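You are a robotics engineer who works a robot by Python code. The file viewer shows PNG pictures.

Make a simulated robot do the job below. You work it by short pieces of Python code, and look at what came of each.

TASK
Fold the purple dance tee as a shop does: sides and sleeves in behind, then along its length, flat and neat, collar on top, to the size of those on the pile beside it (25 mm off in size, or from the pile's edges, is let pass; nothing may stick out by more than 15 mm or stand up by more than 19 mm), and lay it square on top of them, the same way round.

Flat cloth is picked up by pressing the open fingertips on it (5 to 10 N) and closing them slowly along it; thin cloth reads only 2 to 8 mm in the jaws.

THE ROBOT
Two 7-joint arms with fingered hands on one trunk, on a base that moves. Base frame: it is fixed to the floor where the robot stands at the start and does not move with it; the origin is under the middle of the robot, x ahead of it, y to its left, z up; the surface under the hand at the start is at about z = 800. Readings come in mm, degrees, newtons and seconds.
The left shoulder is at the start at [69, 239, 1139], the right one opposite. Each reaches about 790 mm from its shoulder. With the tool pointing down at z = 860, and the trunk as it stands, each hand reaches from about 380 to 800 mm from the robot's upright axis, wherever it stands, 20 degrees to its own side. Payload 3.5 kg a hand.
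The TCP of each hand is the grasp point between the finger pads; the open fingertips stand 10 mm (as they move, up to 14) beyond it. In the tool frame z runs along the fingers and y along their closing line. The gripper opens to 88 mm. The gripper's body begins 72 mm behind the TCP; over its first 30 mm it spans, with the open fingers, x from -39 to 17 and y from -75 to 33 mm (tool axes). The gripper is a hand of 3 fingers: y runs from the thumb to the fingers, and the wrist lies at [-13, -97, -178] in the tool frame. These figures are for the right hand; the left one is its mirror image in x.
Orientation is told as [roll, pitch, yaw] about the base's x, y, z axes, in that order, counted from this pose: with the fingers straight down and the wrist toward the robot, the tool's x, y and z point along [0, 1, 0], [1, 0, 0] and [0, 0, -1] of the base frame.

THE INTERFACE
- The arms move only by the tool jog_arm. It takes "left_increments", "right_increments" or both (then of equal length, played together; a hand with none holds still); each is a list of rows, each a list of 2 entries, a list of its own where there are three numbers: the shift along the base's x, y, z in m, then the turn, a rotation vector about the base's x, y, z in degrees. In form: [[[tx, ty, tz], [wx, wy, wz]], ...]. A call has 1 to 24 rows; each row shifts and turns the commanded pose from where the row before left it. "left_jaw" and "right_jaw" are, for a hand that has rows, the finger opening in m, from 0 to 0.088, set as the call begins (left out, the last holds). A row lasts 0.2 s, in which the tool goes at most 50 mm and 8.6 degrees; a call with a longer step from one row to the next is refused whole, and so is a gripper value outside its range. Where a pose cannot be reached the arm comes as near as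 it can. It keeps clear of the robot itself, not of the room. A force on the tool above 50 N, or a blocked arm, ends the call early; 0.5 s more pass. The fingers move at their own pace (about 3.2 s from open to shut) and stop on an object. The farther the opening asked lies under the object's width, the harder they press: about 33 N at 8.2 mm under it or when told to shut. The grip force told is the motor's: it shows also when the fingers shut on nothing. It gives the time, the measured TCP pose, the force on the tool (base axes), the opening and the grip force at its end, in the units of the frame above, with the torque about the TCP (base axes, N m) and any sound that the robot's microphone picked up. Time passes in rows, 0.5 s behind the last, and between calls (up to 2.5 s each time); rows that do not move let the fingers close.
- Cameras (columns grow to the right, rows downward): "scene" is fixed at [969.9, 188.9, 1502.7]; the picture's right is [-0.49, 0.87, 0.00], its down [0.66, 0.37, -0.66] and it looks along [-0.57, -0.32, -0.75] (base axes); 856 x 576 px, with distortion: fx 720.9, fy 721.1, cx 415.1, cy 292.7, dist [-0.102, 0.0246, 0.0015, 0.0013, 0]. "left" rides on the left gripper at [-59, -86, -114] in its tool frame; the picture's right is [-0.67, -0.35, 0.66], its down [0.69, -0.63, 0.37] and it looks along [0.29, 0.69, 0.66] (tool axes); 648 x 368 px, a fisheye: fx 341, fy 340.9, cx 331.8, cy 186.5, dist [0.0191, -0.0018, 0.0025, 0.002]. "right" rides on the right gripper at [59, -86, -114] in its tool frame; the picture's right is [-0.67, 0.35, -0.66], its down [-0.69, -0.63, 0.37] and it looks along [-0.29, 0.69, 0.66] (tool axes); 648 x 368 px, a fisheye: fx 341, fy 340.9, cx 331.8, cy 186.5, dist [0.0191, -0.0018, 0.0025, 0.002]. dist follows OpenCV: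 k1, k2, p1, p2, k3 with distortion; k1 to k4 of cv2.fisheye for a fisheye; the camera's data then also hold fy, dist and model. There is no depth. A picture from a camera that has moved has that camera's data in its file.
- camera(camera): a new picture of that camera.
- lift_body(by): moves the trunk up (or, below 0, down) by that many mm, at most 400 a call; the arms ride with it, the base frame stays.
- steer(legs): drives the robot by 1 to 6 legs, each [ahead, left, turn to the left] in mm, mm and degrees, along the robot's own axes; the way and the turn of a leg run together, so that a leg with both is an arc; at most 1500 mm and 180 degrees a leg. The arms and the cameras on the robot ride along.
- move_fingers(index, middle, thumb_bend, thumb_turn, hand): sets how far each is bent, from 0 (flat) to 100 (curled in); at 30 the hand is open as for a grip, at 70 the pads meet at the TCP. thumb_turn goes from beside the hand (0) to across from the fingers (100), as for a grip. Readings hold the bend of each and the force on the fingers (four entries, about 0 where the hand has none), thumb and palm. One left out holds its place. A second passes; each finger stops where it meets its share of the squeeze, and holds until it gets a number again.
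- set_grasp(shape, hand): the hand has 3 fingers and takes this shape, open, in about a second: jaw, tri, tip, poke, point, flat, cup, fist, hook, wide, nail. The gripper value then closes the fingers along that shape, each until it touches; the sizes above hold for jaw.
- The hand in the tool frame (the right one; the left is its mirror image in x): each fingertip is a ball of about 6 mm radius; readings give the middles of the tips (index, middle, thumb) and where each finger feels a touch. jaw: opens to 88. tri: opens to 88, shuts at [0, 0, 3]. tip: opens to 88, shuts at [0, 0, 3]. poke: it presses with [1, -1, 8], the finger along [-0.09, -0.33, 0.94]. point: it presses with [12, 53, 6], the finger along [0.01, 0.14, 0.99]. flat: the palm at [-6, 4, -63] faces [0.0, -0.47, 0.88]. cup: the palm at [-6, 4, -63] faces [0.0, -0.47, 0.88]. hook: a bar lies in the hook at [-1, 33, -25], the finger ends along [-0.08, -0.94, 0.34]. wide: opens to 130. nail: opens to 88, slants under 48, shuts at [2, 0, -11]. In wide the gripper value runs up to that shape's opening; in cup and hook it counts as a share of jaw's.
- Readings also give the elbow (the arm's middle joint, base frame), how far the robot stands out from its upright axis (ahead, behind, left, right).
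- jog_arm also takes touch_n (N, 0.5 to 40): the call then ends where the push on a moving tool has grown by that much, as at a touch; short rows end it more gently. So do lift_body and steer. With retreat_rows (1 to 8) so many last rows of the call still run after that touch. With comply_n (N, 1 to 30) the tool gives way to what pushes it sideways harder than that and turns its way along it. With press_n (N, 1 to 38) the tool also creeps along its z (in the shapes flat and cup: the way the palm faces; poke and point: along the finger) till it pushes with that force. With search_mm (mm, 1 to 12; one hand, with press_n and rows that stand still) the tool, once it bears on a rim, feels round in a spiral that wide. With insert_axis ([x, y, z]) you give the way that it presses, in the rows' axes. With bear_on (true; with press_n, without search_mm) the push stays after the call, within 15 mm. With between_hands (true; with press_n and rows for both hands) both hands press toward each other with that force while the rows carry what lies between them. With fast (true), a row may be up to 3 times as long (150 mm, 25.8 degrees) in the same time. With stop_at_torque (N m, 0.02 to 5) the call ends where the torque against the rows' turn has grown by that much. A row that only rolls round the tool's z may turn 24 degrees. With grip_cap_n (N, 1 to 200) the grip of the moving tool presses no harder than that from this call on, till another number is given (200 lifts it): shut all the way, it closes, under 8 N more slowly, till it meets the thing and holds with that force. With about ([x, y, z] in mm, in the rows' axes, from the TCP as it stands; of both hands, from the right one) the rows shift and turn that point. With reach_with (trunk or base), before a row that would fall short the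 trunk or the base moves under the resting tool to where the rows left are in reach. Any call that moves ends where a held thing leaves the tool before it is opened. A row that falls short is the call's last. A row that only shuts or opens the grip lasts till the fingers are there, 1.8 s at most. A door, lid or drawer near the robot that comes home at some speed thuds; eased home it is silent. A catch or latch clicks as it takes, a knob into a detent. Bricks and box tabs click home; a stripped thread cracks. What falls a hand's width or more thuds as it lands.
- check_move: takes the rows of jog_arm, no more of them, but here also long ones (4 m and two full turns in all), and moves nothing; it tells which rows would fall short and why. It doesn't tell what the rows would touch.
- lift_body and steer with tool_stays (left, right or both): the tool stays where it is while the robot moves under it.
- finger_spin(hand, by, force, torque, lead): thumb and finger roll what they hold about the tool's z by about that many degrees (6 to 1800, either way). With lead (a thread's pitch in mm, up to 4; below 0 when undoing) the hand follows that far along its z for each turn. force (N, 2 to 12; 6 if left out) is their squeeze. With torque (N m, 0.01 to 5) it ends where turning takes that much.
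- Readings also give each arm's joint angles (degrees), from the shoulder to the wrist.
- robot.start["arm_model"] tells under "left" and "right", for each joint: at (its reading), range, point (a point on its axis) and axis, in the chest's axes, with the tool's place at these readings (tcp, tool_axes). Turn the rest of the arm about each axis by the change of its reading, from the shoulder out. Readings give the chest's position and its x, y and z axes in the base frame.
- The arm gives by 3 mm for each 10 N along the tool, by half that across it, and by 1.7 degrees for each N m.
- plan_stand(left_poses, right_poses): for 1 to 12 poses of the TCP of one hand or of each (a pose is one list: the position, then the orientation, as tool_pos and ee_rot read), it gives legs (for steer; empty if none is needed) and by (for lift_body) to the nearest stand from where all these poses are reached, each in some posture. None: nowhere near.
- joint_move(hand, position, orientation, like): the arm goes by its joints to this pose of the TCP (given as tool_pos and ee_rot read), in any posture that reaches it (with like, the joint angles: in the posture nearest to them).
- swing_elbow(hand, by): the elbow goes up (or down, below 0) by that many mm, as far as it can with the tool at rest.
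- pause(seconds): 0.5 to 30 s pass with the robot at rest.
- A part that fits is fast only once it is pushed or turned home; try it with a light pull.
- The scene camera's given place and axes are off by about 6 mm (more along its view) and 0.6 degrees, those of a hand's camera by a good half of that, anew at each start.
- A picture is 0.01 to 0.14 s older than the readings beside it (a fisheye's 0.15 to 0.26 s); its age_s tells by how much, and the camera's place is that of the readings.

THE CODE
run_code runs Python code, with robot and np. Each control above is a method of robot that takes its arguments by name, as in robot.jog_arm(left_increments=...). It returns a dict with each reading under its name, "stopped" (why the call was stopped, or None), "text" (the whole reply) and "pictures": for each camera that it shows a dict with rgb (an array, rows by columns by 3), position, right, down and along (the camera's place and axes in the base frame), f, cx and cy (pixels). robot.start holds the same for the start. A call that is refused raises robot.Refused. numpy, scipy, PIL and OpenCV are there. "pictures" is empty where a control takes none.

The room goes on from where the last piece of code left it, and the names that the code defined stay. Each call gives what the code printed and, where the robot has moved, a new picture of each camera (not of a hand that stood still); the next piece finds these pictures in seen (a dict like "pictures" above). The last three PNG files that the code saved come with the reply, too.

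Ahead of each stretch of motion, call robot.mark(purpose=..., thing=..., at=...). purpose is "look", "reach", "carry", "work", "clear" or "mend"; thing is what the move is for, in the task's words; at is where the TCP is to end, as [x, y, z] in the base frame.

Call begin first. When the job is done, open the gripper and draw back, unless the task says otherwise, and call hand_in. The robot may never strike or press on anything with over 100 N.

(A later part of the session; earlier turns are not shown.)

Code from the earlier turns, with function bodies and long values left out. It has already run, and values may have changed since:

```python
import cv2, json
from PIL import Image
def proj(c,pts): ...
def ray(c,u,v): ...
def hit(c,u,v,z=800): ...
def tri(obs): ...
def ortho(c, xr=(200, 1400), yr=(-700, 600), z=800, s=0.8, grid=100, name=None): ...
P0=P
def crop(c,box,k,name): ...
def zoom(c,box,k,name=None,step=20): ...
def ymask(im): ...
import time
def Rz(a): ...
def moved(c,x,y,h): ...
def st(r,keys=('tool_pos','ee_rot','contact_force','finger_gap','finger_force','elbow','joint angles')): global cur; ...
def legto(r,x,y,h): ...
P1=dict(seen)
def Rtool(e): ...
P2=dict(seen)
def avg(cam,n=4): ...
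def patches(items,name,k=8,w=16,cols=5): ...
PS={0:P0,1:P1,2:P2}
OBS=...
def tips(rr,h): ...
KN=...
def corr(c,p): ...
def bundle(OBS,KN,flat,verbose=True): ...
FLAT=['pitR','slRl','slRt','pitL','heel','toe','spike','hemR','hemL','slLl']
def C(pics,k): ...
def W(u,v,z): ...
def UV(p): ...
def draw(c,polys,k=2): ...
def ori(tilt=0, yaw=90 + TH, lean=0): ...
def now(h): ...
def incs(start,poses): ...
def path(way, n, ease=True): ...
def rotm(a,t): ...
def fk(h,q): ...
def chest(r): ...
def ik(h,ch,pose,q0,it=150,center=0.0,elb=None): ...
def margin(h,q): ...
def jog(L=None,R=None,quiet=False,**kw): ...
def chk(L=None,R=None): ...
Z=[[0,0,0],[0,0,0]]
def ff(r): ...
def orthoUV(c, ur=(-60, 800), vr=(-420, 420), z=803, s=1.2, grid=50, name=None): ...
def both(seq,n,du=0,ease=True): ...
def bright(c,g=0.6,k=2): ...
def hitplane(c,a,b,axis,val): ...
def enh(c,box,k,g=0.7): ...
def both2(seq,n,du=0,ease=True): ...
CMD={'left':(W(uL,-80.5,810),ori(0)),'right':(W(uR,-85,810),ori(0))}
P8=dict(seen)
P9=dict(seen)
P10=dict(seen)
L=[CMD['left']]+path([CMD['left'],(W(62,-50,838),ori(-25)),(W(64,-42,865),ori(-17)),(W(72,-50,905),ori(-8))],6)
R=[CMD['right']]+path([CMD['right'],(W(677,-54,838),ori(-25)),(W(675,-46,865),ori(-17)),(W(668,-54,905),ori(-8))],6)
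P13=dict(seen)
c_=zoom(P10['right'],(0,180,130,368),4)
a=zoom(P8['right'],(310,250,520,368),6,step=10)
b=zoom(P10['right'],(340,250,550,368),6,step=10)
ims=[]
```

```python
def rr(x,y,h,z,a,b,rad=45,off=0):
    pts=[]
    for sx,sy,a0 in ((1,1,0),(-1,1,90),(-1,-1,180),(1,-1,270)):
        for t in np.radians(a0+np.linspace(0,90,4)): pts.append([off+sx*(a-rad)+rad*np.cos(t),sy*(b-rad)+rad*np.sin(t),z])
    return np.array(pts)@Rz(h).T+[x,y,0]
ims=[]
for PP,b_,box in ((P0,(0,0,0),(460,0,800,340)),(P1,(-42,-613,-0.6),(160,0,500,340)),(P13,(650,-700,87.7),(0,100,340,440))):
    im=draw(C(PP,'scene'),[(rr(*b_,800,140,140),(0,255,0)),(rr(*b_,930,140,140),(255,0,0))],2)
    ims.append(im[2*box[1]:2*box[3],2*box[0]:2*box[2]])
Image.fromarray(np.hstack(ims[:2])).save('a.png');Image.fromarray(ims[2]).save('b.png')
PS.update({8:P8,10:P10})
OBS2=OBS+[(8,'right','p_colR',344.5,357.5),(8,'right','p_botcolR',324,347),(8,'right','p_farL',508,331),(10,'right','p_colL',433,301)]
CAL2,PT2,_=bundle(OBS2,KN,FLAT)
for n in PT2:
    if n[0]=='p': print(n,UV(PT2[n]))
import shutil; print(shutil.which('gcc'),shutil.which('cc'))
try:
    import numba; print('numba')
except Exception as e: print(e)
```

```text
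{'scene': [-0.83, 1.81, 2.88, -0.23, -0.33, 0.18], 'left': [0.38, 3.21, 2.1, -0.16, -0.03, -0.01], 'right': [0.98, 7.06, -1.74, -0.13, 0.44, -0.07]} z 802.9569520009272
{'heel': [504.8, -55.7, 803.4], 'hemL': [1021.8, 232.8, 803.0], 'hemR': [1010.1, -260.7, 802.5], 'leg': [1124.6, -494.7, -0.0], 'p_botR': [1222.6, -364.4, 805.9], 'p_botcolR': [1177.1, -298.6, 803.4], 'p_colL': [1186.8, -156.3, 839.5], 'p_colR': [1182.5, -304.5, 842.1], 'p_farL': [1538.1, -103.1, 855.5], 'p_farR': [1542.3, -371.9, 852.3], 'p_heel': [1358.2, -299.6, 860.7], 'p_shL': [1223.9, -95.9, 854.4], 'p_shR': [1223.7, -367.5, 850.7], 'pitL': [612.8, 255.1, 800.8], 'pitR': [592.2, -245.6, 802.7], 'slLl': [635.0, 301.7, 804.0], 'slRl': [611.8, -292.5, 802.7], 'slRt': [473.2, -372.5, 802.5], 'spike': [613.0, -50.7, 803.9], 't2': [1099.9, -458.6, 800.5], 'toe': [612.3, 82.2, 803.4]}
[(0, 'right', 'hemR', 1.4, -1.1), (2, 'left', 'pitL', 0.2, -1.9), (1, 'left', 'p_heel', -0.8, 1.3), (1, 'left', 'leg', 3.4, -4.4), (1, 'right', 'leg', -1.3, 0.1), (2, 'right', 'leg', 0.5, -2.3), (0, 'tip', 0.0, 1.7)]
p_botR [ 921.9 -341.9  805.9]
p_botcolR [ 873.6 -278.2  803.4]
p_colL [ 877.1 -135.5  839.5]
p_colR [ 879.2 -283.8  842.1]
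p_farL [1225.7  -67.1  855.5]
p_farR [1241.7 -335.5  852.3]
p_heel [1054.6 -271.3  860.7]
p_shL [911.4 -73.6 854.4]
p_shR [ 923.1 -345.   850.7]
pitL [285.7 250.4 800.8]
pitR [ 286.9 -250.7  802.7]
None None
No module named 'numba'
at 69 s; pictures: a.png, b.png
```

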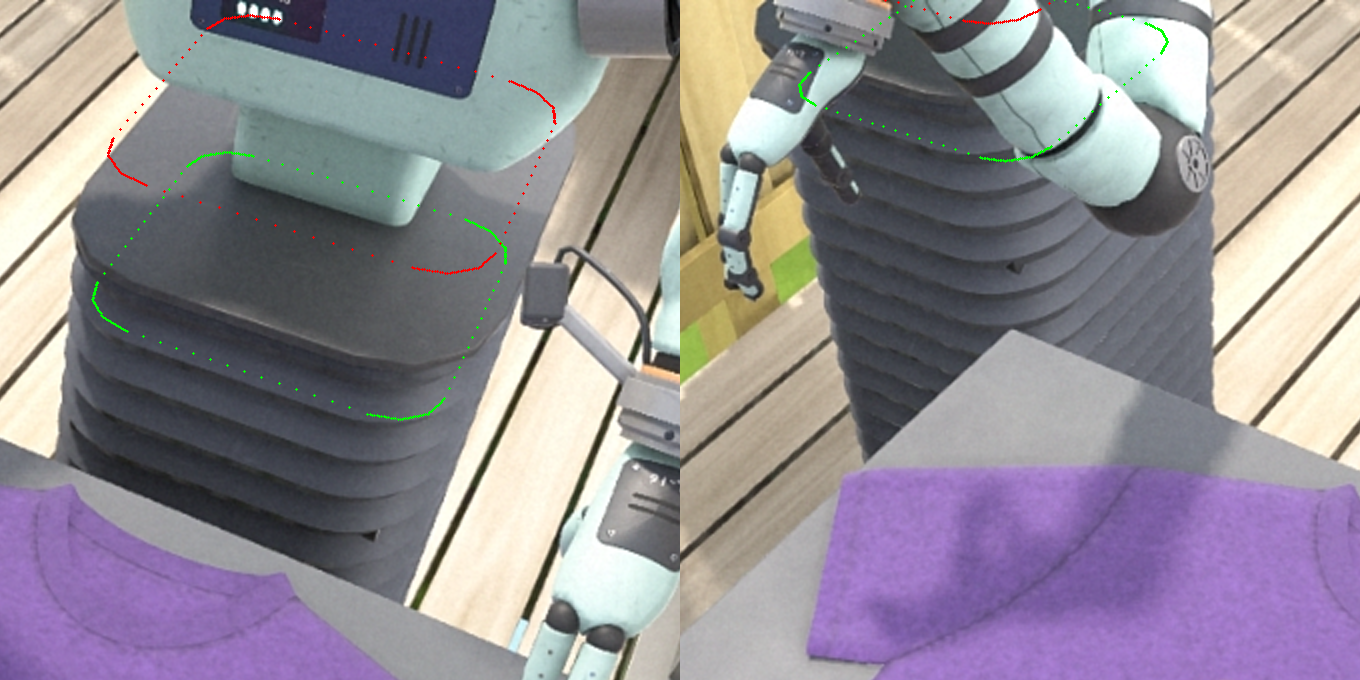

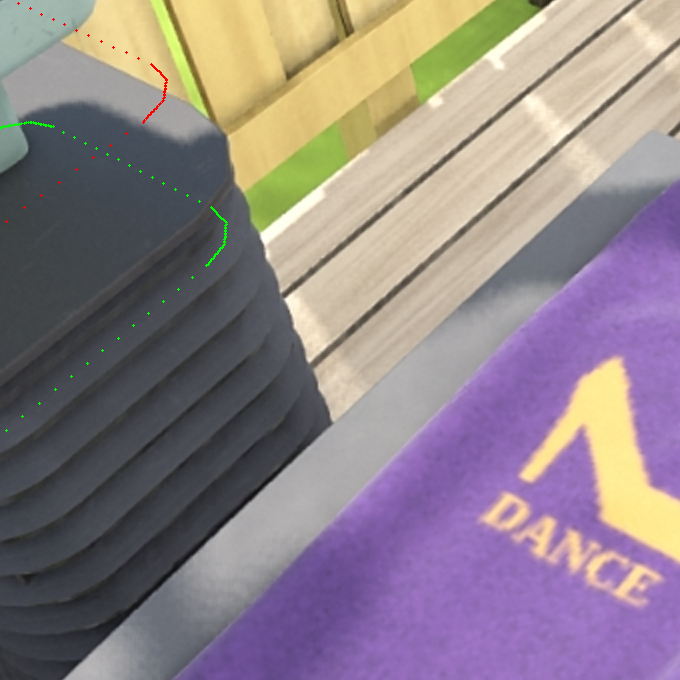

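```python
for z in (820,840,860,880,900,920):
    o=[]
    for PP,b_,pts in ((P0,(0,0,0),[(530,140),(640,171),(505,88),(735,108)]),(P13,(650.4,-700,87.7),[(10,277),(90,217),(60,135)])):
        for p in pts: o.append(np.round((Rz(-b_[2])@(hit(C(PP,'scene'),*p,z)-[b_[0],b_[1],0]))[:2]).tolist())
    print(z,o)
print(UV(hit(C(P2,'right'),155,222.5,800)),UV(hit(C(P2,'right'),175,366,800)),UV(hit(C(P2,'right'),340,223,800)))
print('leg',UV(hit(C(P2,'right'),109.5,303,0)),UV(hit(C(P2,'right'),108,292,0)),UV(hit(C(P1,'right'),155,136.5,0)))
print('edge',[UV(hit(C(P2,'right'),*p,800)).tolist() for p in ((60,168),(160,175),(260,181))])
```

```text
820 [[102.0, -102.0], [90.0, 70.0], [-9.0, -195.0], [-149.0, 159.0], [115.0, -40.0], [121.0, 97.0], [-77.0, 204.0]]
840 [[128.0, -94.0], [116.0, 73.0], [20.0, -184.0], [-116.0, 160.0], [139.0, -47.0], [144.0, 85.0], [-48.0, 189.0]]
860 [[153.0, -85.0], [142.0, 76.0], [48.0, -172.0], [-84.0, 161.0], [162.0, -54.0], [167.0, 74.0], [-19.0, 175.0]]
880 [[179.0, -76.0], [168.0, 80.0], [77.0, -161.0], [-50.0, 162.0], [185.0, -61.0], [190.0, 63.0], [10.0, 161.0]]
900 [[204.0, -68.0], [194.0, 84.0], [106.0, -150.0], [-18.0, 163.0], [208.0, -69.0], [212.0, 52.0], [38.0, 146.0]]
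920 [[230.0, -59.0], [220.0, 87.0], [135.0, -139.0], [15.0, 163.0], [231.0, -76.0], [235.0, 41.0], [67.0, 132.0]]
[ 803.1 -441.6  800. ] [ 803.8 -614.   800. ] [1121.2 -442.9  800. ]
leg [ 825.9 -483.6    0. ] [ 824.8 -447.3    0. ] [ 833.5 -478.5    0. ]
edge [[682.4, -379.0, 800.0], [812.9, -377.7, 800.0], [969.4, -374.6, 800.0]]
at 69 s; pictures: none, as the robot has not moved
```

```python
import os,sys,subprocess
print(os.cpu_count(),len(os.sched_getaffinity(0)))
src=r'''
import os
os.environ['OMP_NUM_THREADS']='1'; os.environ['OPENBLAS_NUM_THREADS']='1'
import numpy as np, scipy.sparse as sp, sys, json, pickle, cv2, time
from scipy.spatial import cKDTree
from scipy.interpolate import PchipInterpolator
F=np.float32
class Cloth:
    def __init__(s,h=11.,c=15.,mu_t=0.3,mu_c=0.6):
        s.h=h; s.mu_t=mu_t; s.mu_c=mu_c; s.d=0.80*h
        half=[(20,0),(16,50),(0,77),(15,92),(60,210),(173,381),(306,297),(286,250),(700,247)]
        poly=np.array(half+[(u,-v) for u,v in half[::-1]],'f4')
        us=np.arange(700,-1,-h)[::-1]; n=int(390/h); ms=np.arange(-n,n+1)*h
        I=-np.ones((len(us),len(ms)),int); M=[]
        for i,u in enumerate(us):
            for j,m in enumerate(ms):
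                if cv2.pointPolygonTest(poly,(float(u),float(m)),True)>-3: I[i,j]=len(M); M.append((u,m))
        s.M=np.array(M); s.I=I; N=s.N=len(M)
        def st(offs):
            A=np.pad(I,2,constant_values=-1); L=np.stack([A[2+a:2+a+I.shape[0],2+b:2+b+I.shape[1]].ravel() for a,b in offs],1); return L[(L>=0).all(1)]
        def D(L,w): return sp.csr_matrix((np.tile(w,len(L)).astype(F),(np.repeat(np.arange(len(L)),len(w)),L.ravel())),shape=(len(L),N))
        s.Q=st([(0,0),(1,0),(1,1),(0,1)])
        E1=np.vstack([st([(0,0),(1,0)]),st([(0,0),(0,1)])]); E2=np.vstack([st([(0,0),(1,1)]),st([(0,1),(1,0)])]); E=np.vstack([E1,E2])
        s.De=D(E,[-1,1]); s.DeT=s.De.T.tocsr(); s.L0=np.linalg.norm(s.M[E[:,0]]-s.M[E[:,1]],axis=1).astype(F)
        k=9810*350/0.012/h**2; s.k=np.r_[np.full(len(E1),k),np.full(len(E2),0.25*k)].astype(F)
        a=D(st([(-1,0),(0,0),(1,0)]),[1,-2,1]); b=D(st([(0,-1),(0,0),(0,1)]),[1,-2,1]); t=D(s.Q,[1,-1,1,-1])
        s.K=((a.T@a+b.T@b+2*t.T@t)*(9810*c**3/h**4)).tocsr().astype(F)
        s.dt=0.85*2/np.sqrt(6*k); s.v=np.zeros((N,3),F); s.pin=np.zeros(0,int); s.n=0; s.floor=0
    def strip(s,w=266):
        u,m=s.M.T; x=np.zeros((s.N,3)); x[:,0]=u; zb=24
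        x[:,1]=m; x[:,2]=zb
        for sg,r in ((-1,12),(1,7.5)):
            a=sg*m-(w/2-r-3); k=a>0; th=np.clip(a[k]/r,0,np.pi); rest=np.maximum(a[k]-np.pi*r,0)
            x[k,1]=sg*(w/2-r-3+r*np.sin(th)-rest); x[k,2]=zb-r+r*np.cos(th)
        s.x=x.astype(F)
    def step(s,T,target=None,damp=4.):
        n=int(T/s.dt); dt=F(s.dt)
        for it in range(n):
            x=s.x; v=s.v
            if it%20==0:
                P=cKDTree(x).query_pairs(s.d+3.5,output_type='ndarray'); P=P[np.abs(s.M[P[:,0]]-s.M[P[:,1]]).max(1)>1.5*s.h]; pi,pj=P.T
            e=s.De@x; l=np.sqrt(np.einsum('ij,ij->i',e,e)); a=-(s.DeT@(e*(s.k*(1-s.L0/l))[:,None]))-s.K@(x+F(0.004)*v*F(0.5)); a[:,2]-=9810
            v+=dt*a; v*=F(1-damp*s.dt)
            if len(pi):
                d=x[pj]-x[pi]; l=np.sqrt(np.einsum('ij,ij->i',d,d)); k=l<s.d
                if k.any():
                    i=pi[k];j=pj[k]; nn=d[k]/l[k,None]; rv=v[j]-v[i]; vn=np.einsum('ij,ij->i',rv,nn)
                    J=np.maximum((s.d-l[k])*1.2e5*dt-0.05*vn,0); vt=rv-vn[:,None]*nn; lt=np.sqrt(np.einsum('ij,ij->i',vt,vt))+1e-6
                    imp=J[:,None]*nn-vt*(np.minimum(s.mu_c*J,0.2*lt)/lt)[:,None]
                    for q in range(3): v[:,q]+=np.bincount(j,imp[:,q],s.N)-np.bincount(i,imp[:,q],s.N)
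            k=np.where(x[:,2]+dt*v[:,2]<s.floor)[0]
            if len(k):
                J=(s.floor-x[k,2])/dt-v[k,2]; v[k,2]+=J; lt=np.hypot(v[k,0],v[k,1])+1e-6; v[k,:2]*=np.maximum(1-s.mu_t*J/lt,0)[:,None]
            if target is not None: v[s.pin]=(target((it+1)/n)-x[s.pin])/dt
            x+=dt*v
def run(p):
    c=Cloth(c=p.get('c',15)); c.strip(); c.step(0.5,damp=12); S={'M':c.M,'Q':c.Q,'strip':c.x.copy()}
    um=p.get('um',358); a=p.get('a',48); pin=[];sg=[]
    for s_ in (-1,1):
        vp=s_*(133-p['inset'])
        for q in (-1,1):
            k=np.where((abs(c.x[:,0]-(um+q*a))<6.5)&(abs(c.x[:,1]-vp)<8))[0]
            if p.get('top'): k=k[abs(c.M[k,1])<133]
            pin+=list(k); sg+=[q]*len(k)
    c.pin=np.array(pin); sg=np.array(sg); x0=c.x[c.pin].copy(); top=abs(c.M[c.pin,1])<133
    x1=x0.copy(); x1[:,2]=np.where(top,7,0); c.step(0.15,lambda t:x0+(x1-x0)*t)
    x2=x1.copy(); x2[:,0]=um+sg*np.where(top,11,4); c.v[abs(c.x[:,0]-um)<20,2]+=150
    c.step(0.6,lambda t:x1+(x2-x1)*t); S['pinch']=c.x.copy()
    off=np.zeros(3)
    for name,T,way in p['moves']:
        if name=='lay': c.mu_t=0.8
        Wp=np.vstack([off,np.array(way,float)]); d=np.r_[0,np.cumsum(np.linalg.norm(np.diff(Wp,axis=0),axis=1)+1e-3)]; f=PchipInterpolator(d/d[-1],Wp)
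        tt=np.linspace(0,1,400); tab=f(0.5*tt+0.5*(0.5-0.5*np.cos(np.pi*tt)))
        def tg(t):
            i=min(int(t*399),398); w=t*399-i; return x2+tab[i]*(1-w)+tab[i+1]*w
        c.step(T,tg); off=Wp[-1]; c.step(0.25,lambda t:x2+off,damp=8); S[name]=c.x.copy()
        pickle.dump(S,open(p['name']+'.pkl','wb'))
    c.step(0.6,damp=8); S['end']=c.x.copy(); pickle.dump(S,open(p['name']+'.pkl','wb'))
if __name__=='__main__':
    t=time.time(); run(json.loads(sys.argv[1])); print('done',time.time()-t)
'''
open('mycloth.py','w').write(src)
JOBS={}
def launch(**p): JOBS[p['name']]=subprocess.Popen([sys.executable,'mycloth.py',json.dumps(p)],stdout=subprocess.PIPE,stderr=subprocess.STDOUT,text=True)
mv=[('mid',1.0,[(-100,0,180)]),('hang',1.0,[(-180,0,345)]),('lay',1.2,[(-165,0,305),(-100,0,245),(0,0,150)]),('down',1.0,[(110,0,50),(150,0,20)])]
launch(name='s60',inset=60,moves=mv)
time.sleep(45); print(JOBS['s60'].poll(), os.path.exists('s60.pkl'))
```

```text
2 2
0 True
at 69 s; pictures: none, as the robot has not moved
```

```python
import pickle
print(JOBS['s60'].stdout.read())
def rend(S,key,view,size=(420,420),cen=None,only=None,s=1.0):
    x=S[key].astype(float);M=S['M'];Q=S['Q']
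    ax={'top':([1,0,0],[0,1,0],[0,0,1]),'side':([1,0,0],[0,0,1],[0,-1,0]),'front':([0,-1,0],[0,0,1],[-1,0,0]),'bot':([1,0,0],[0,-1,0],[0,0,-1])}[view]; A=np.array(ax,float)
    m=M[Q].mean(1); keep=np.ones(len(Q),bool) if only is None else only(m)
    Y=x@A.T; c0=(Y.max(0)+Y.min(0))/2 if cen is None else np.array(cen)@A.T
    im=np.full((size[1],size[0],3),255,'u1'); n=np.cross(Y[Q[:,2]]-Y[Q[:,0]],Y[Q[:,3]]-Y[Q[:,1]]); n/=np.linalg.norm(n,axis=1)[:,None]+1e-9; n*=np.sign(n[:,2:3]+1e-9)
    sh=0.35+0.65*np.clip(n@np.array([0.4,0.4,0.82]),0,1)
    for i in np.argsort(Y[Q,2].mean(1)):
        if not keep[i]: continue
        col=np.array((170,110,220) if abs(m[i,1])<135 else ((240,140,60) if m[i,1]<0 else (60,170,230)))*sh[i]
        if m[i,0]>358 and abs(m[i,1])<135: col=np.array((130,190,130))*sh[i]
        pts=np.stack([(Y[Q[i],0]-c0[0])*s+size[0]/2,size[1]/2-(Y[Q[i],1]-c0[1])*s],1)
        cv2.fillConvexPoly(im,np.round(pts).astype('i4'),col.tolist())
    cv2.putText(im,key+' '+view,(3,14),0,0.5,(0,0,0),1); return im
def show(name,out):
    S=pickle.load(open(name+'.pkl','rb')); sl=lambda m:(abs(m[:,1])>135)&(m[:,0]<358)
    r1=np.hstack([rend(S,'mid','side'),rend(S,'hang','side'),rend(S,'hang','front',only=sl),rend(S,'hang','bot')])
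    r2=np.hstack([rend(S,'lay','side'),rend(S,'end','top'),rend(S,'end','top',only=lambda m:(abs(m[:,1])>135)|(m[:,0]>358)),rend(S,'end','side')])
    Image.fromarray(np.vstack([r1,r2])).save(out); x=S['end']; print(name,'strip h',S['strip'][:,2].max().round(1),np.ptp(S['strip'],axis=0).round(),'end',np.ptp(x,axis=0).round(),x.min(0).round(),x.max(0).round())
    return S
S=show('s60','a.png')
```

```text
done 28.824169874191284

s60 strip h 13.6 [691. 264.  14.] end [356. 296.  34.] [ 205. -136.   -0.] [561. 160.  34.]
at 69 s; pictures: a.png
```

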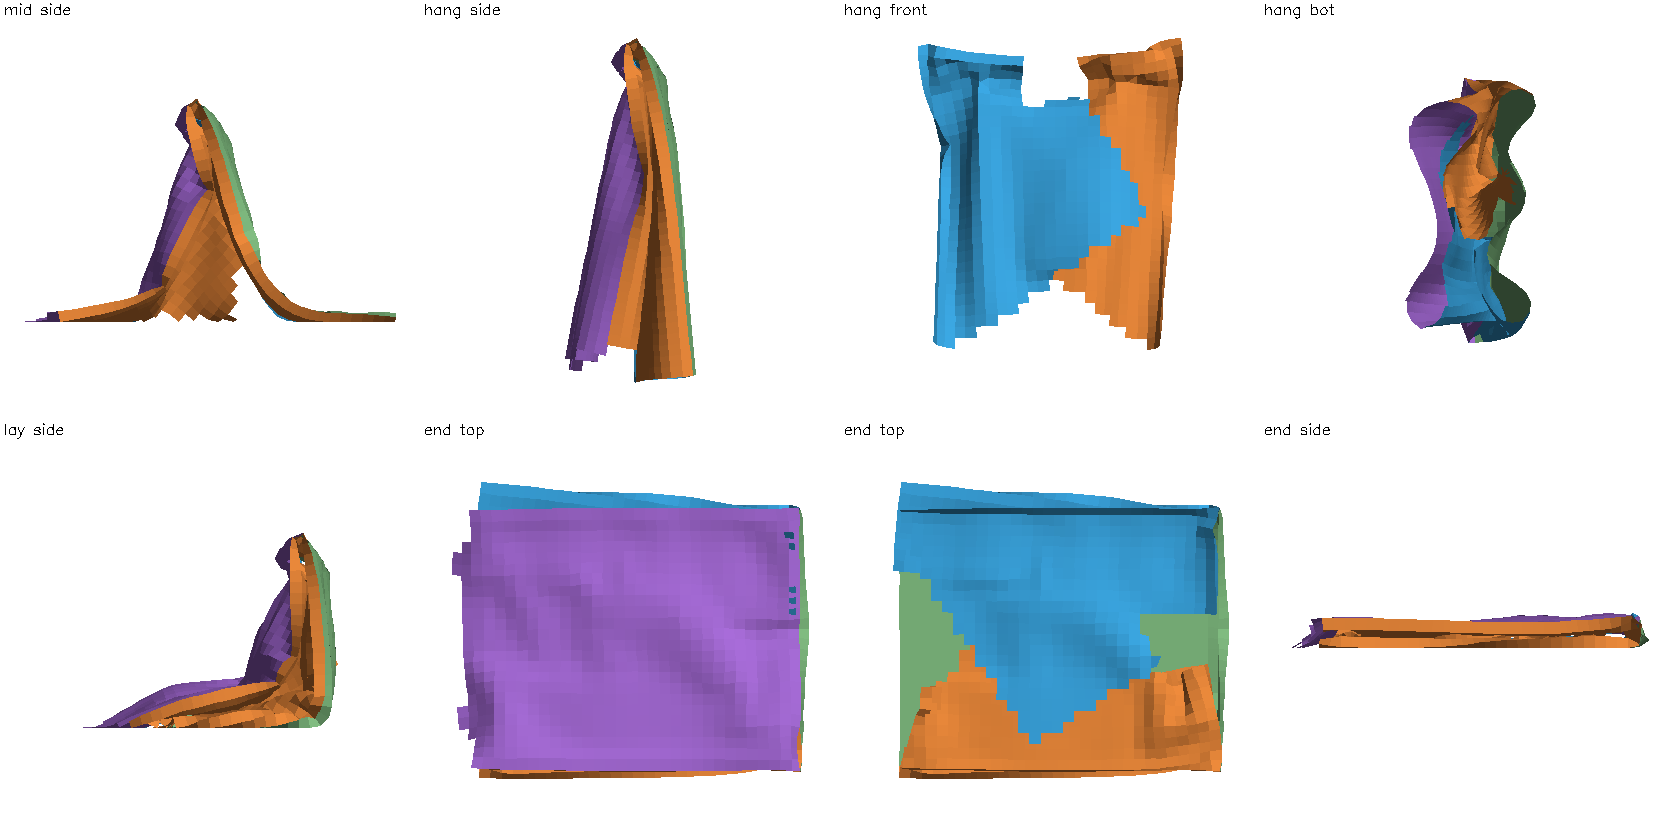

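```python
def batch(L):
    for i in range(0,len(L),2):
        for p in L[i:i+2]: launch(**p)
        for p in L[i:i+2]: JOBS[p['name']].wait()
def brief(names,out):
    rows=[]
    for name in names:
        S=pickle.load(open(name+'.pkl','rb')); sl=lambda m:(abs(m[:,1])>135)&(m[:,0]<358); sz=(380,400)
        rows.append(np.hstack([rend(S,'hang','front',sz,only=sl),rend(S,'hang','bot',(220,400)),rend(S,'end','top',sz),rend(S,'end','top',sz,only=lambda m:(abs(m[:,1])>135)|(m[:,0]>358)),rend(S,'end','side',sz)]))
        cv2.putText(rows[-1],name,(200,14),0,0.6,(255,0,0),2)
        x=S['end']; M=S['M']; hem=M[:,0]>650; sh=M[:,0]<90
        print(name,'strip h',S['strip'][:,2].max().round(1),'end',np.ptp(x,axis=0).round(),x.min(0).round(),x.max(0).round(),'hem v',x[hem,1].min().round(),x[hem,1].max().round(),'hem u',x[hem,0].min().round(),'sh v',x[sh,1].min().round(),x[sh,1].max().round())
    Image.fromarray(np.vstack(rows)).save(out)
batch([dict(name=f'c{i}',inset=i,c=21,moves=mv) for i in (35,55,75)]+[dict(name='t55',inset=55,c=21,top=1,moves=mv)])
brief(['c35','c55','c75','t55'],'a.png')
```

```text
c35 strip h 17.5 end [349. 387.  62.] [ 213. -204.   -0.] [561. 183.  62.] hem v -173.0 154.0 hem u 213.0 sh v -204.0 183.0
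c55 strip h 17.5 end [351. 349.  41.] [ 213. -186.   -0.] [564. 163.  41.] hem v -167.0 163.0 hem u 213.0 sh v -186.0 161.0
c75 strip h 17.5 end [365. 325.  34.] [ 202. -166.   -0.] [567. 159.  34.] hem v -166.0 159.0 hem u 231.0 sh v -128.0 130.0
t55 strip h 17.5 end [341. 463.  68.] [ 198. -207.   -0.] [539. 256.  68.] hem v -133.0 155.0 hem u 198.0 sh v -136.0 136.0
at 69 s; pictures: a.png
```

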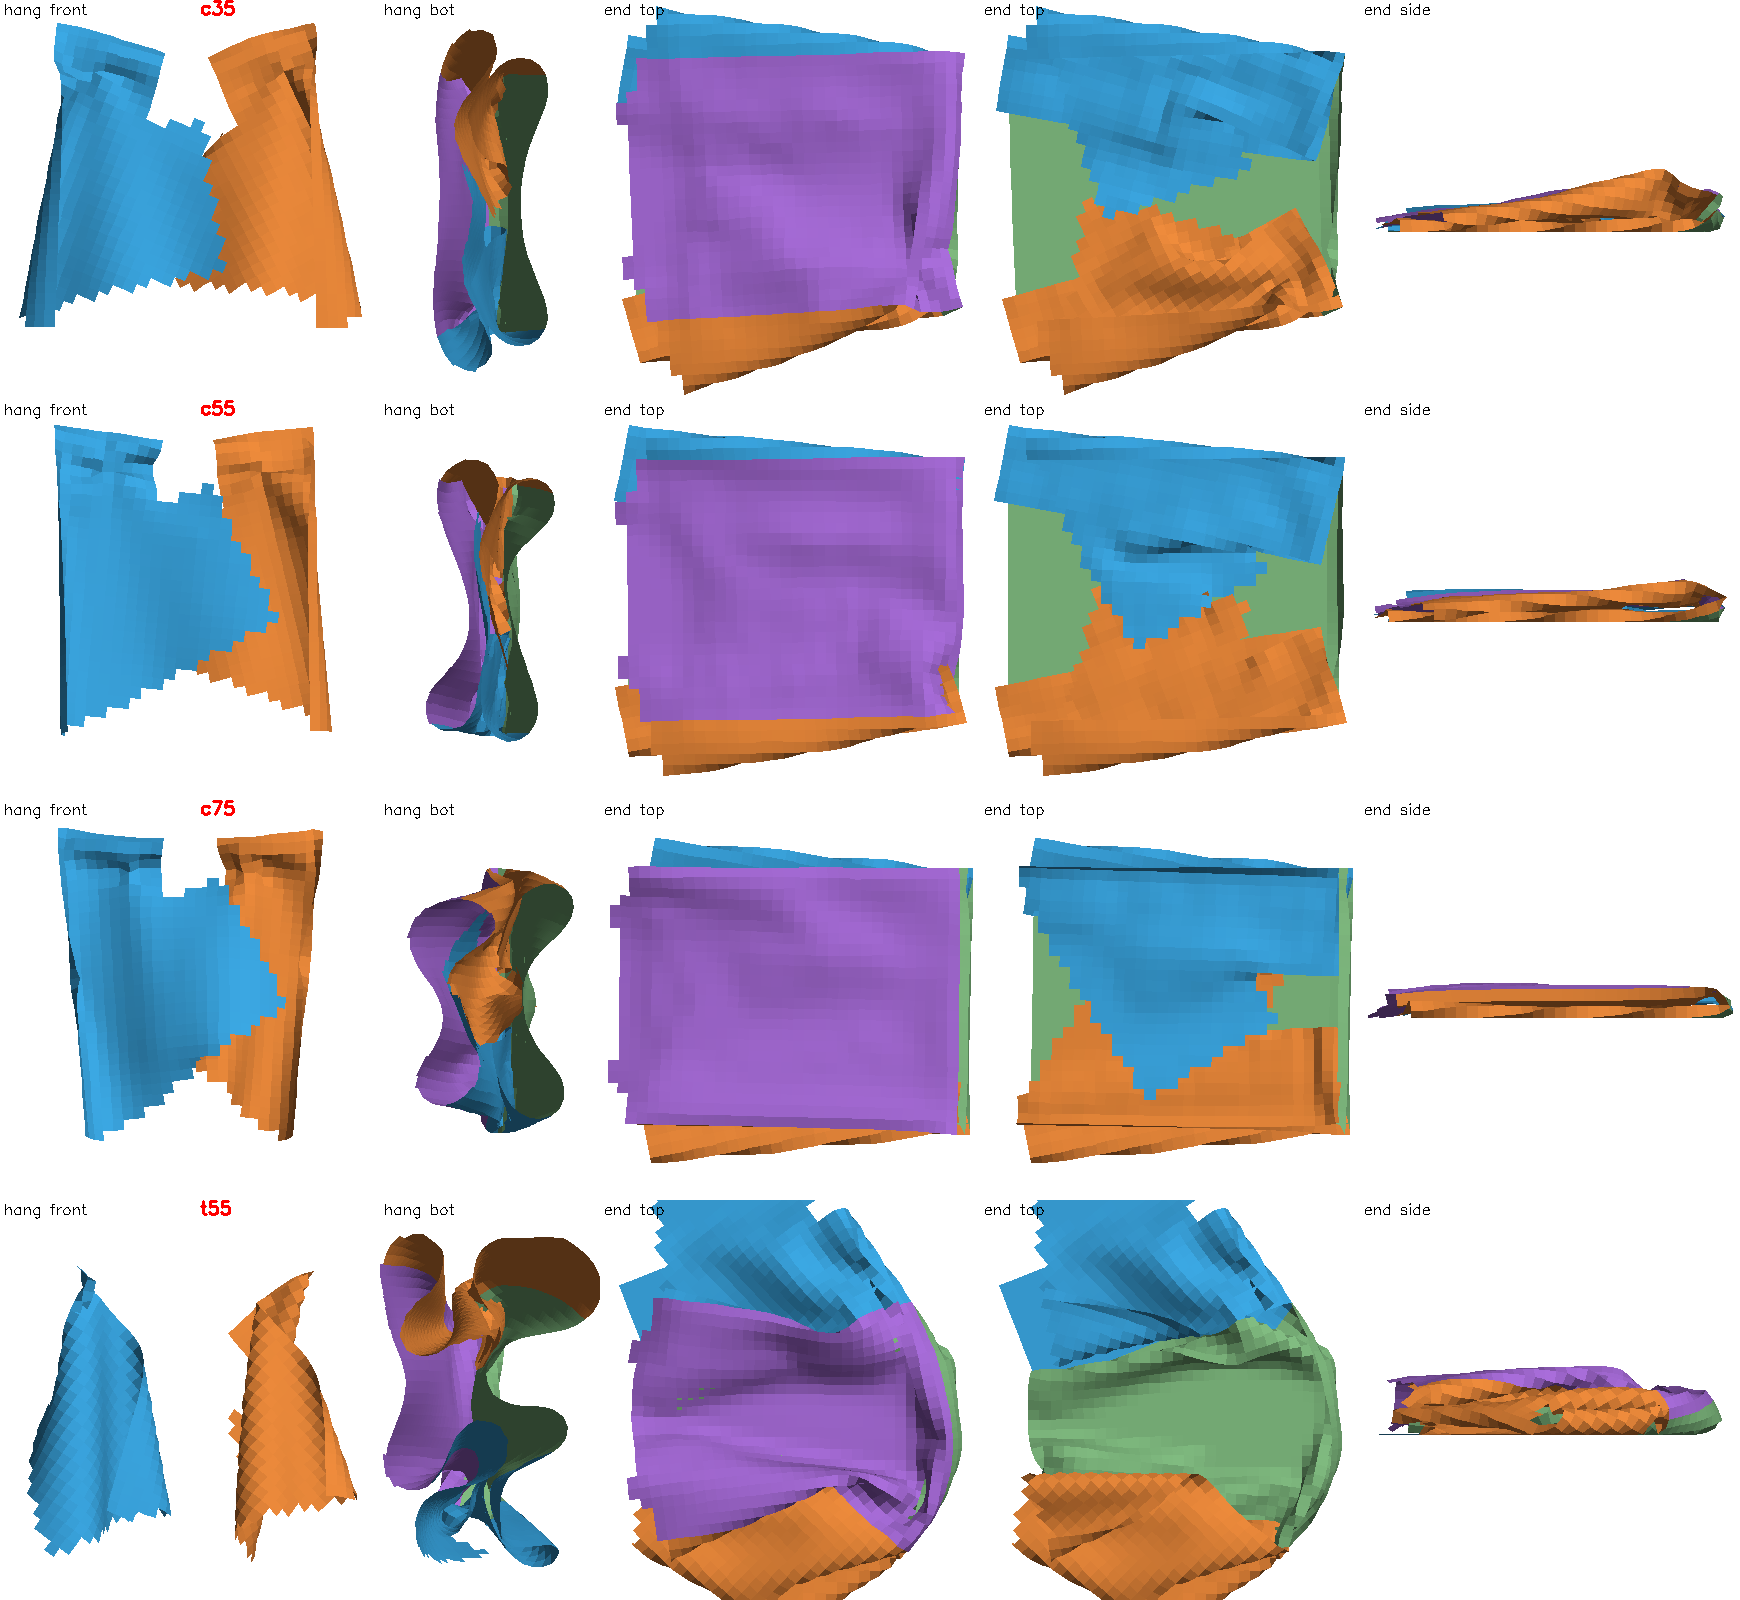

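```python
robot.mark(purpose='work',thing='purple dance tee: press the far side fold flat',at=W(190,-78,813).tolist())
L=path([CMD['left'],(W(170,-76,860),ori(0)),(W(190,-78,820),ori(0))],7); R=path([CMD['right'],(W(590,-77,860),ori(0)),(W(575,-79,820),ori(0))],7)
if 'every row' in chk(L,R):
    r=jog(L,R)
    dn=[[0,0,-0.005],[0,0,0]]
    r=robot.jog_arm(left_increments=[dn]+[Z]*4,right_increments=[dn]+[Z]*4,press_n=10); st(r); ff(r)
```

```text
every row is in reach
left fingertips at the last pose, as now bent (base frame): [[508.0, -53.0, 816.0], [494.0, -52.0, 816.0], [501.0, -90.0, 817.0]]
right fingertips at the last pose, as now bent (base frame): [[882.0, -69.0, 815.0], [896.0, -69.0, 816.0], [886.0, -106.0, 817.0]]
t 70.4 stopped None base [650.4, -700.0, 88.0] chest [654.3, -680.6, 1141.2]
  left {'tool_pos': [502.4, -70.9, 818.4], 'ee_rot': [0.0, -0.1, 87.8], 'contact_force': [-0.2, -2.2, 2.0], 'finger_gap': 24.8, 'finger_force': 0.1, 'elbow': [336.0, -407.0, 939.0], 'joint angles': [46.4, 26.5, -24.6, 83.8, 45.8, -89.3, 59.9]}
  right {'tool_pos': [887.0, -87.3, 818.8], 'ee_rot': [-0.1, 0.0, 87.5], 'contact_force': [0.6, -0.7, 1.0], 'finger_gap': 24.5, 'finger_force': 0.0, 'elbow': [1065.0, -418.0, 1019.0], 'joint angles': [57.4, 46.7, -51.7, 85.3, 58.3, -73.8, 72.0]}
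    left uvz [189.6, -80.1, 818.4] cmd [190.0, -78.0, 820.0]
    right uvz [574.5, -79.7, 818.8] cmd [575.0, -79.0, 820.0]
t 71.9 stopped None base [650.4, -700.0, 88.0] chest [654.2, -682.3, 1141.3]
  left {'tool_pos': [501.9, -71.1, 814.7], 'ee_rot': [0.1, 0.0, 87.8], 'contact_force': [-1.1, -2.4, 10.1], 'finger_gap': 23.8, 'finger_force': 0.0, 'elbow': [337.0, -407.0, 938.0], 'joint angles': [46.4, 26.3, -24.8, 82.8, 45.5, -88.4, 59.3]}
  right {'tool_pos': [886.2, -87.3, 811.3], 'ee_rot': [0.0, -0.3, 87.6], 'contact_force': [-0.2, 0.7, 7.4], 'finger_gap': 18.7, 'finger_force': 2.6, 'elbow': [1062.0, -418.0, 1015.0], 'joint angles': [56.9, 45.9, -51.9, 84.1, 57.0, -72.4, 71.5]}
    left finger forces [0.1, 0.1, 0.0, 0.0, 0.0, 0.0] tips [[-4.7, 18.6, 3.4], [9.8, 18.3, 3.0], [0.5, -19.8, 3.0]] uvz [189.1, -80.3, 814.7]
    right finger forces [0.0, 0.1, 0.1, 0.1, 0.0, 0.0] tips [[4.7, 12.6, 2.2], [-9.3, 13.9, 2.4], [1.0, -8.3, -0.3]] uvz [573.7, -79.8, 811.3]
at 72 s; pictures: scene, right, left
```

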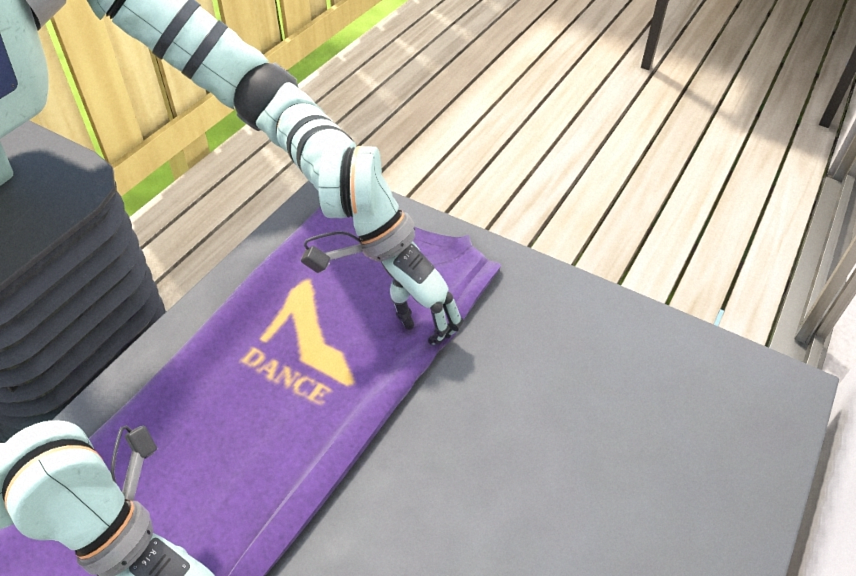

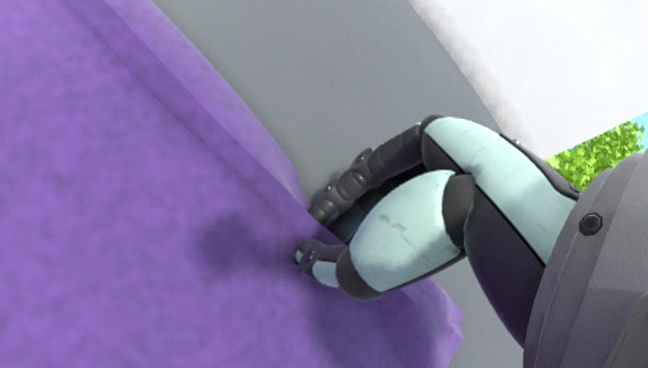

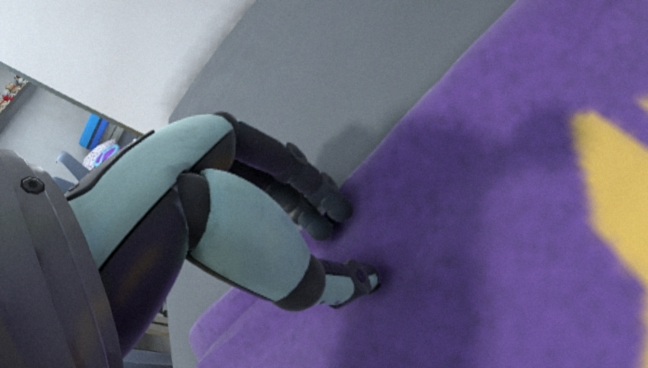

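```python
P14=dict(seen)
robot.mark(purpose='clear',thing='purple dance tee, far side fold',at=W(190,-85,885).tolist())
CMD={'left':(W(189.5,-79,812),ori(0)),'right':(W(574,-79.5,809),ori(0))}
L=path([CMD['left'],(W(189.5,-79,835),ori(0)),(W(190,-100,885),ori(0))],6); R=path([CMD['right'],(W(574,-79.5,835),ori(0)),(W(574,-100,885),ori(0))],6)
r=jog(L,R)
```

```text
t 73.7 stopped None base [650.4, -700.0, 88.0] chest [654.3, -680.6, 1141.2]
  left {'tool_pos': [501.5, -92.2, 884.4], 'ee_rot': [0.1, -0.2, 87.9], 'contact_force': [0.0, 2.2, -1.1], 'finger_gap': 23.8, 'finger_force': 0.1, 'elbow': [331.0, -403.0, 946.0], 'joint angles': [47.4, 27.5, -19.8, 95.1, 54.5, -106.4, 66.7]}
  right {'tool_pos': [885.8, -108.1, 884.1], 'ee_rot': [0.0, -0.1, 87.5], 'contact_force': [-0.4, -1.3, -0.6], 'finger_gap': 22.3, 'finger_force': 0.1, 'elbow': [1086.0, -421.0, 1047.0], 'joint angles': [59.9, 52.5, -48.5, 96.5, 67.0, -84.9, 78.0]}
    left uvz [189.6, -101.4, 884.4] cmd [190.0, -100.0, 885.0]
    right uvz [574.2, -100.5, 884.1] cmd [574.0, -100.0, 885.0]
at 74 s; pictures: scene, right, left
```

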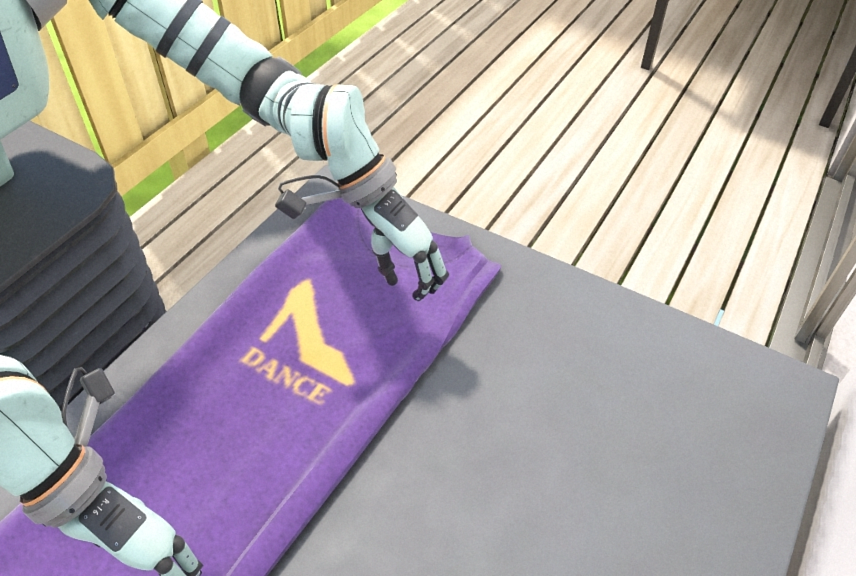

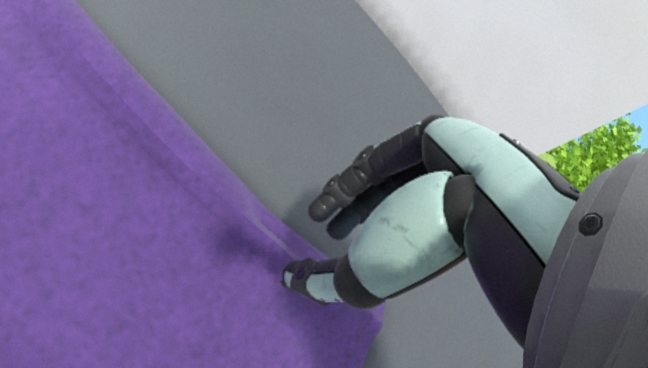

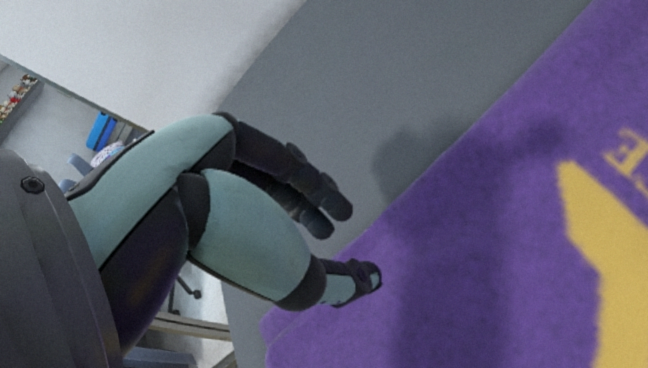

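```python
P15=dict(seen); P15['scene']=avg('scene',4)
Image.fromarray(np.vstack([orthoUV(C(PP,'scene'),ur=(0,620),vr=(-150,-10),z=808,s=2.2) for PP in (P13,P14,P15)])).save('a.png')
Image.fromarray(np.vstack([bright(P15[k],0.8) for k in ('left','right')])).save('b.png')
```

```text
at 74 s; pictures: a.png, b.png
```

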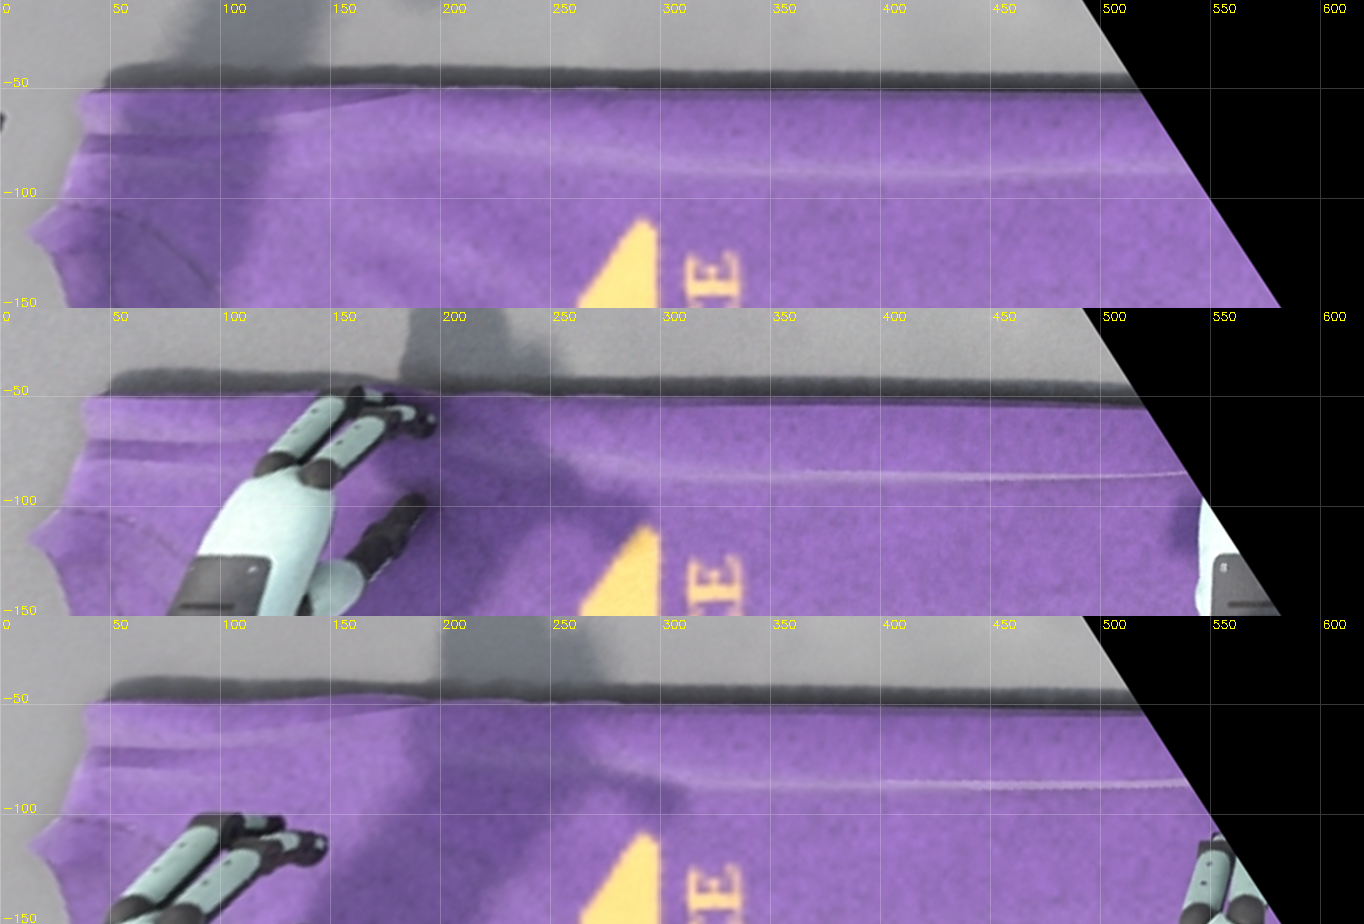

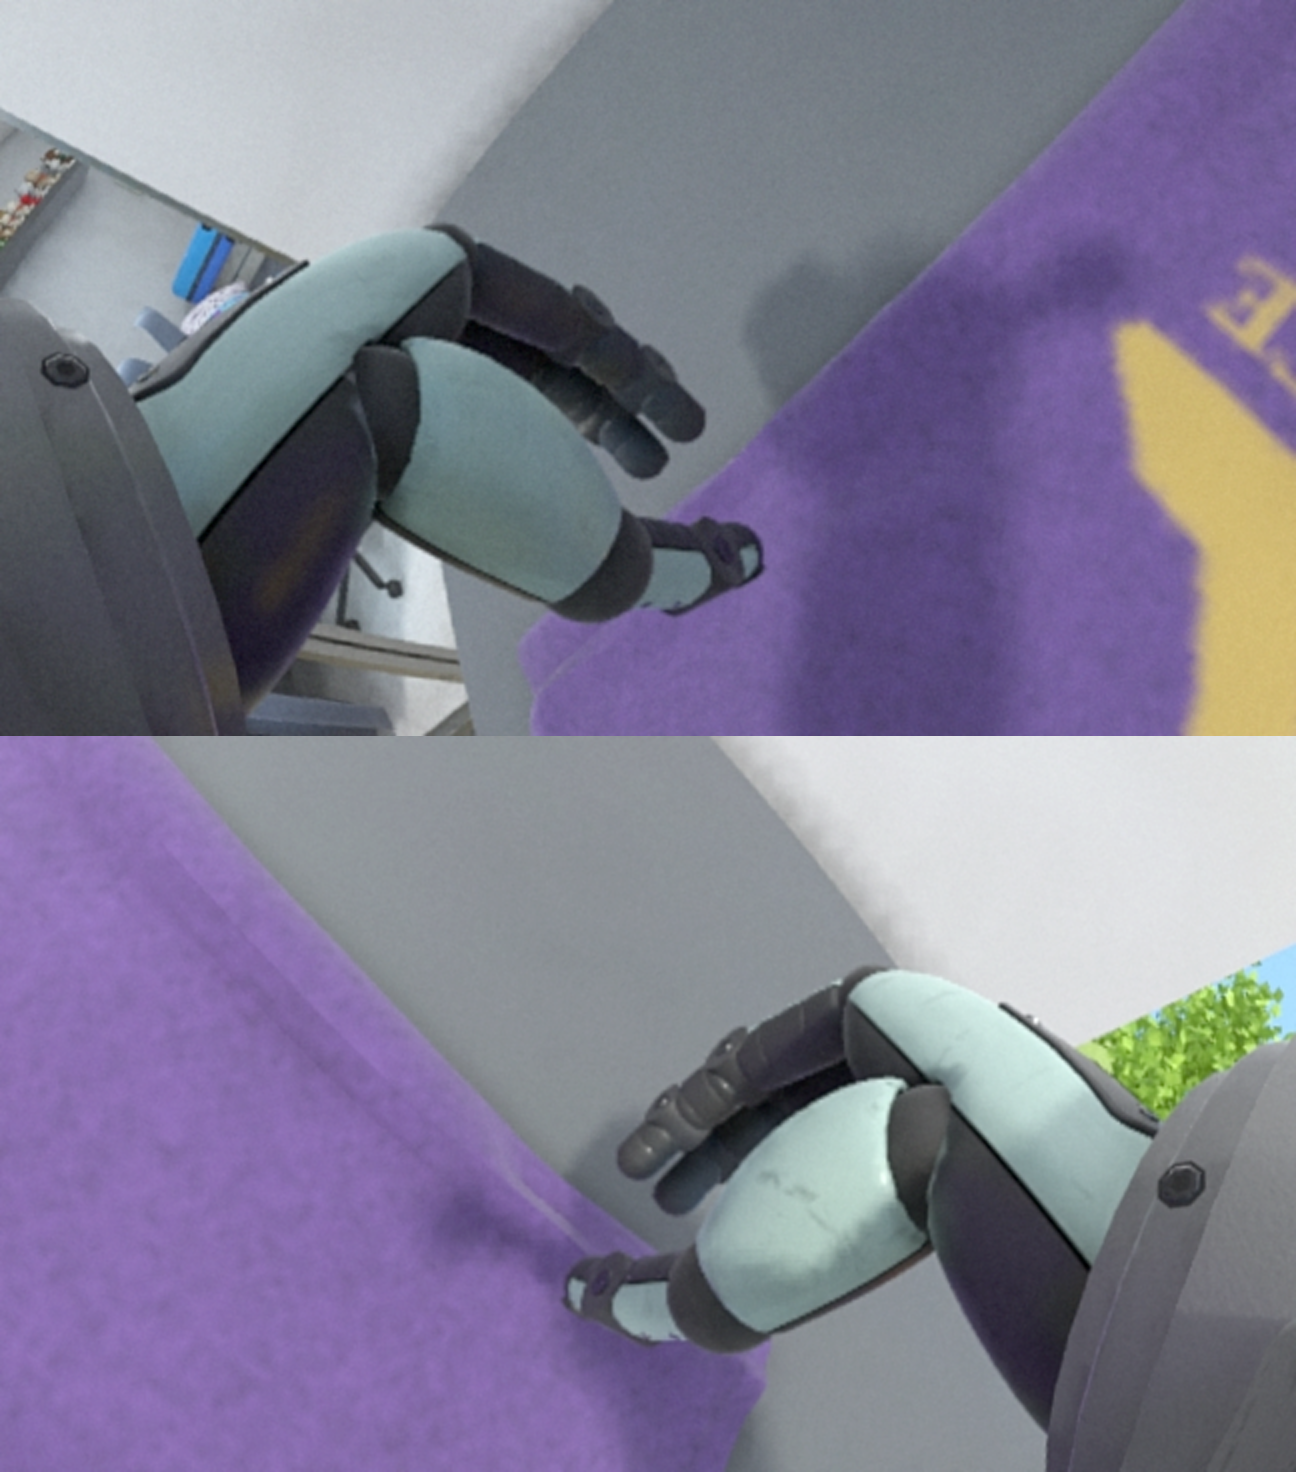

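```python
def band(PP):
    im=orthoUV(C(PP,'scene'),ur=(40,500),vr=(-70,-25),z=801,s=4,grid=0).astype(float); out=[]
    for u in range(60,500,20):
        col=im[:,int((u-40-6)*4):int((u-40+6)*4)].mean(1); vv=-25-np.arange(len(col))/4
        pur=col[:,2]-col[:,1]; e=vv[np.argmax(pur>0.5*pur.max())]; g=col[:,1]; lo=g[vv>e].min(); hi=g[:8].mean(); s=vv[np.argmax(g<(lo+hi)/2)]
        out.append((u,e,s if hi-lo>30 else np.nan))
    return np.array(out)
b0,b1=band(P13),band(P15)
for x,y in zip(b0,b1): print(int(x[0]),'before edge %.1f shadow %.1f w %.1f'%(x[1],x[2],x[2]-x[1]),'| after %.1f %.1f w %.1f'%(y[1],y[2],y[2]-y[1]))
a=orthoUV(C(P13,'right'),ur=(420,740),vr=(-150,-10),z=810,s=3);b=orthoUV(C(P15,'right'),ur=(420,740),vr=(-150,-10),z=810,s=3); Image.fromarray(np.vstack([a,b])).save('a.png')
```

```text
60 before edge -53.0 shadow -41.2 w 11.8 | after -51.0 -40.2 w 10.8
80 before edge -52.8 shadow -42.0 w 10.8 | after -51.2 -40.2 w 11.0
100 before edge -52.8 shadow -43.0 w 9.8 | after -51.2 -41.2 w 10.0
120 before edge -52.2 shadow -44.2 w 8.0 | after -50.8 -41.5 w 9.2
140 before edge -51.8 shadow -43.2 w 8.5 | after -49.0 -41.2 w 7.8
160 before edge -51.8 shadow -42.8 w 9.0 | after -48.2 -42.0 w 6.2
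180 before edge -52.8 shadow -42.5 w 10.2 | after -49.8 -42.8 w 7.0
200 before edge -52.8 shadow -42.5 w 10.2 | after -51.0 -41.8 w 9.2
220 before edge -52.8 shadow -42.8 w 10.0 | after -50.5 -42.8 w 7.8
240 before edge -53.8 shadow -43.2 w 10.5 | after -52.2 -44.5 w 7.8
260 before edge -53.2 shadow -43.8 w 9.5 | after -51.8 -44.0 w 7.8
280 before edge -54.0 shadow -44.2 w 9.8 | after -53.2 -43.5 w 9.8
300 before edge -54.0 shadow -44.5 w 9.5 | after -53.5 -44.0 w 9.5
320 before edge -53.8 shadow -44.8 w 9.0 | after -53.2 -44.0 w 9.2
340 before edge -54.2 shadow -45.0 w 9.2 | after -53.8 -44.2 w 9.5
360 before edge -54.0 shadow -45.0 w 9.0 | after -54.0 -44.2 w 9.8
380 before edge -54.2 shadow -45.0 w 9.2 | after -54.2 -44.8 w 9.5
400 before edge -54.5 shadow -45.2 w 9.2 | after -54.2 -45.0 w 9.2
420 before edge -54.5 shadow -45.8 w 8.8 | after -54.5 -45.5 w 9.0
440 before edge -54.8 shadow -45.8 w 9.0 | after -55.0 -45.8 w 9.2
460 before edge -55.0 shadow -45.8 w 9.2 | after -55.8 -45.8 w 10.0
480 before edge -55.2 shadow -46.0 w 9.2 | after -56.2 -45.8 w 10.5
at 74 s; pictures: a.png
```

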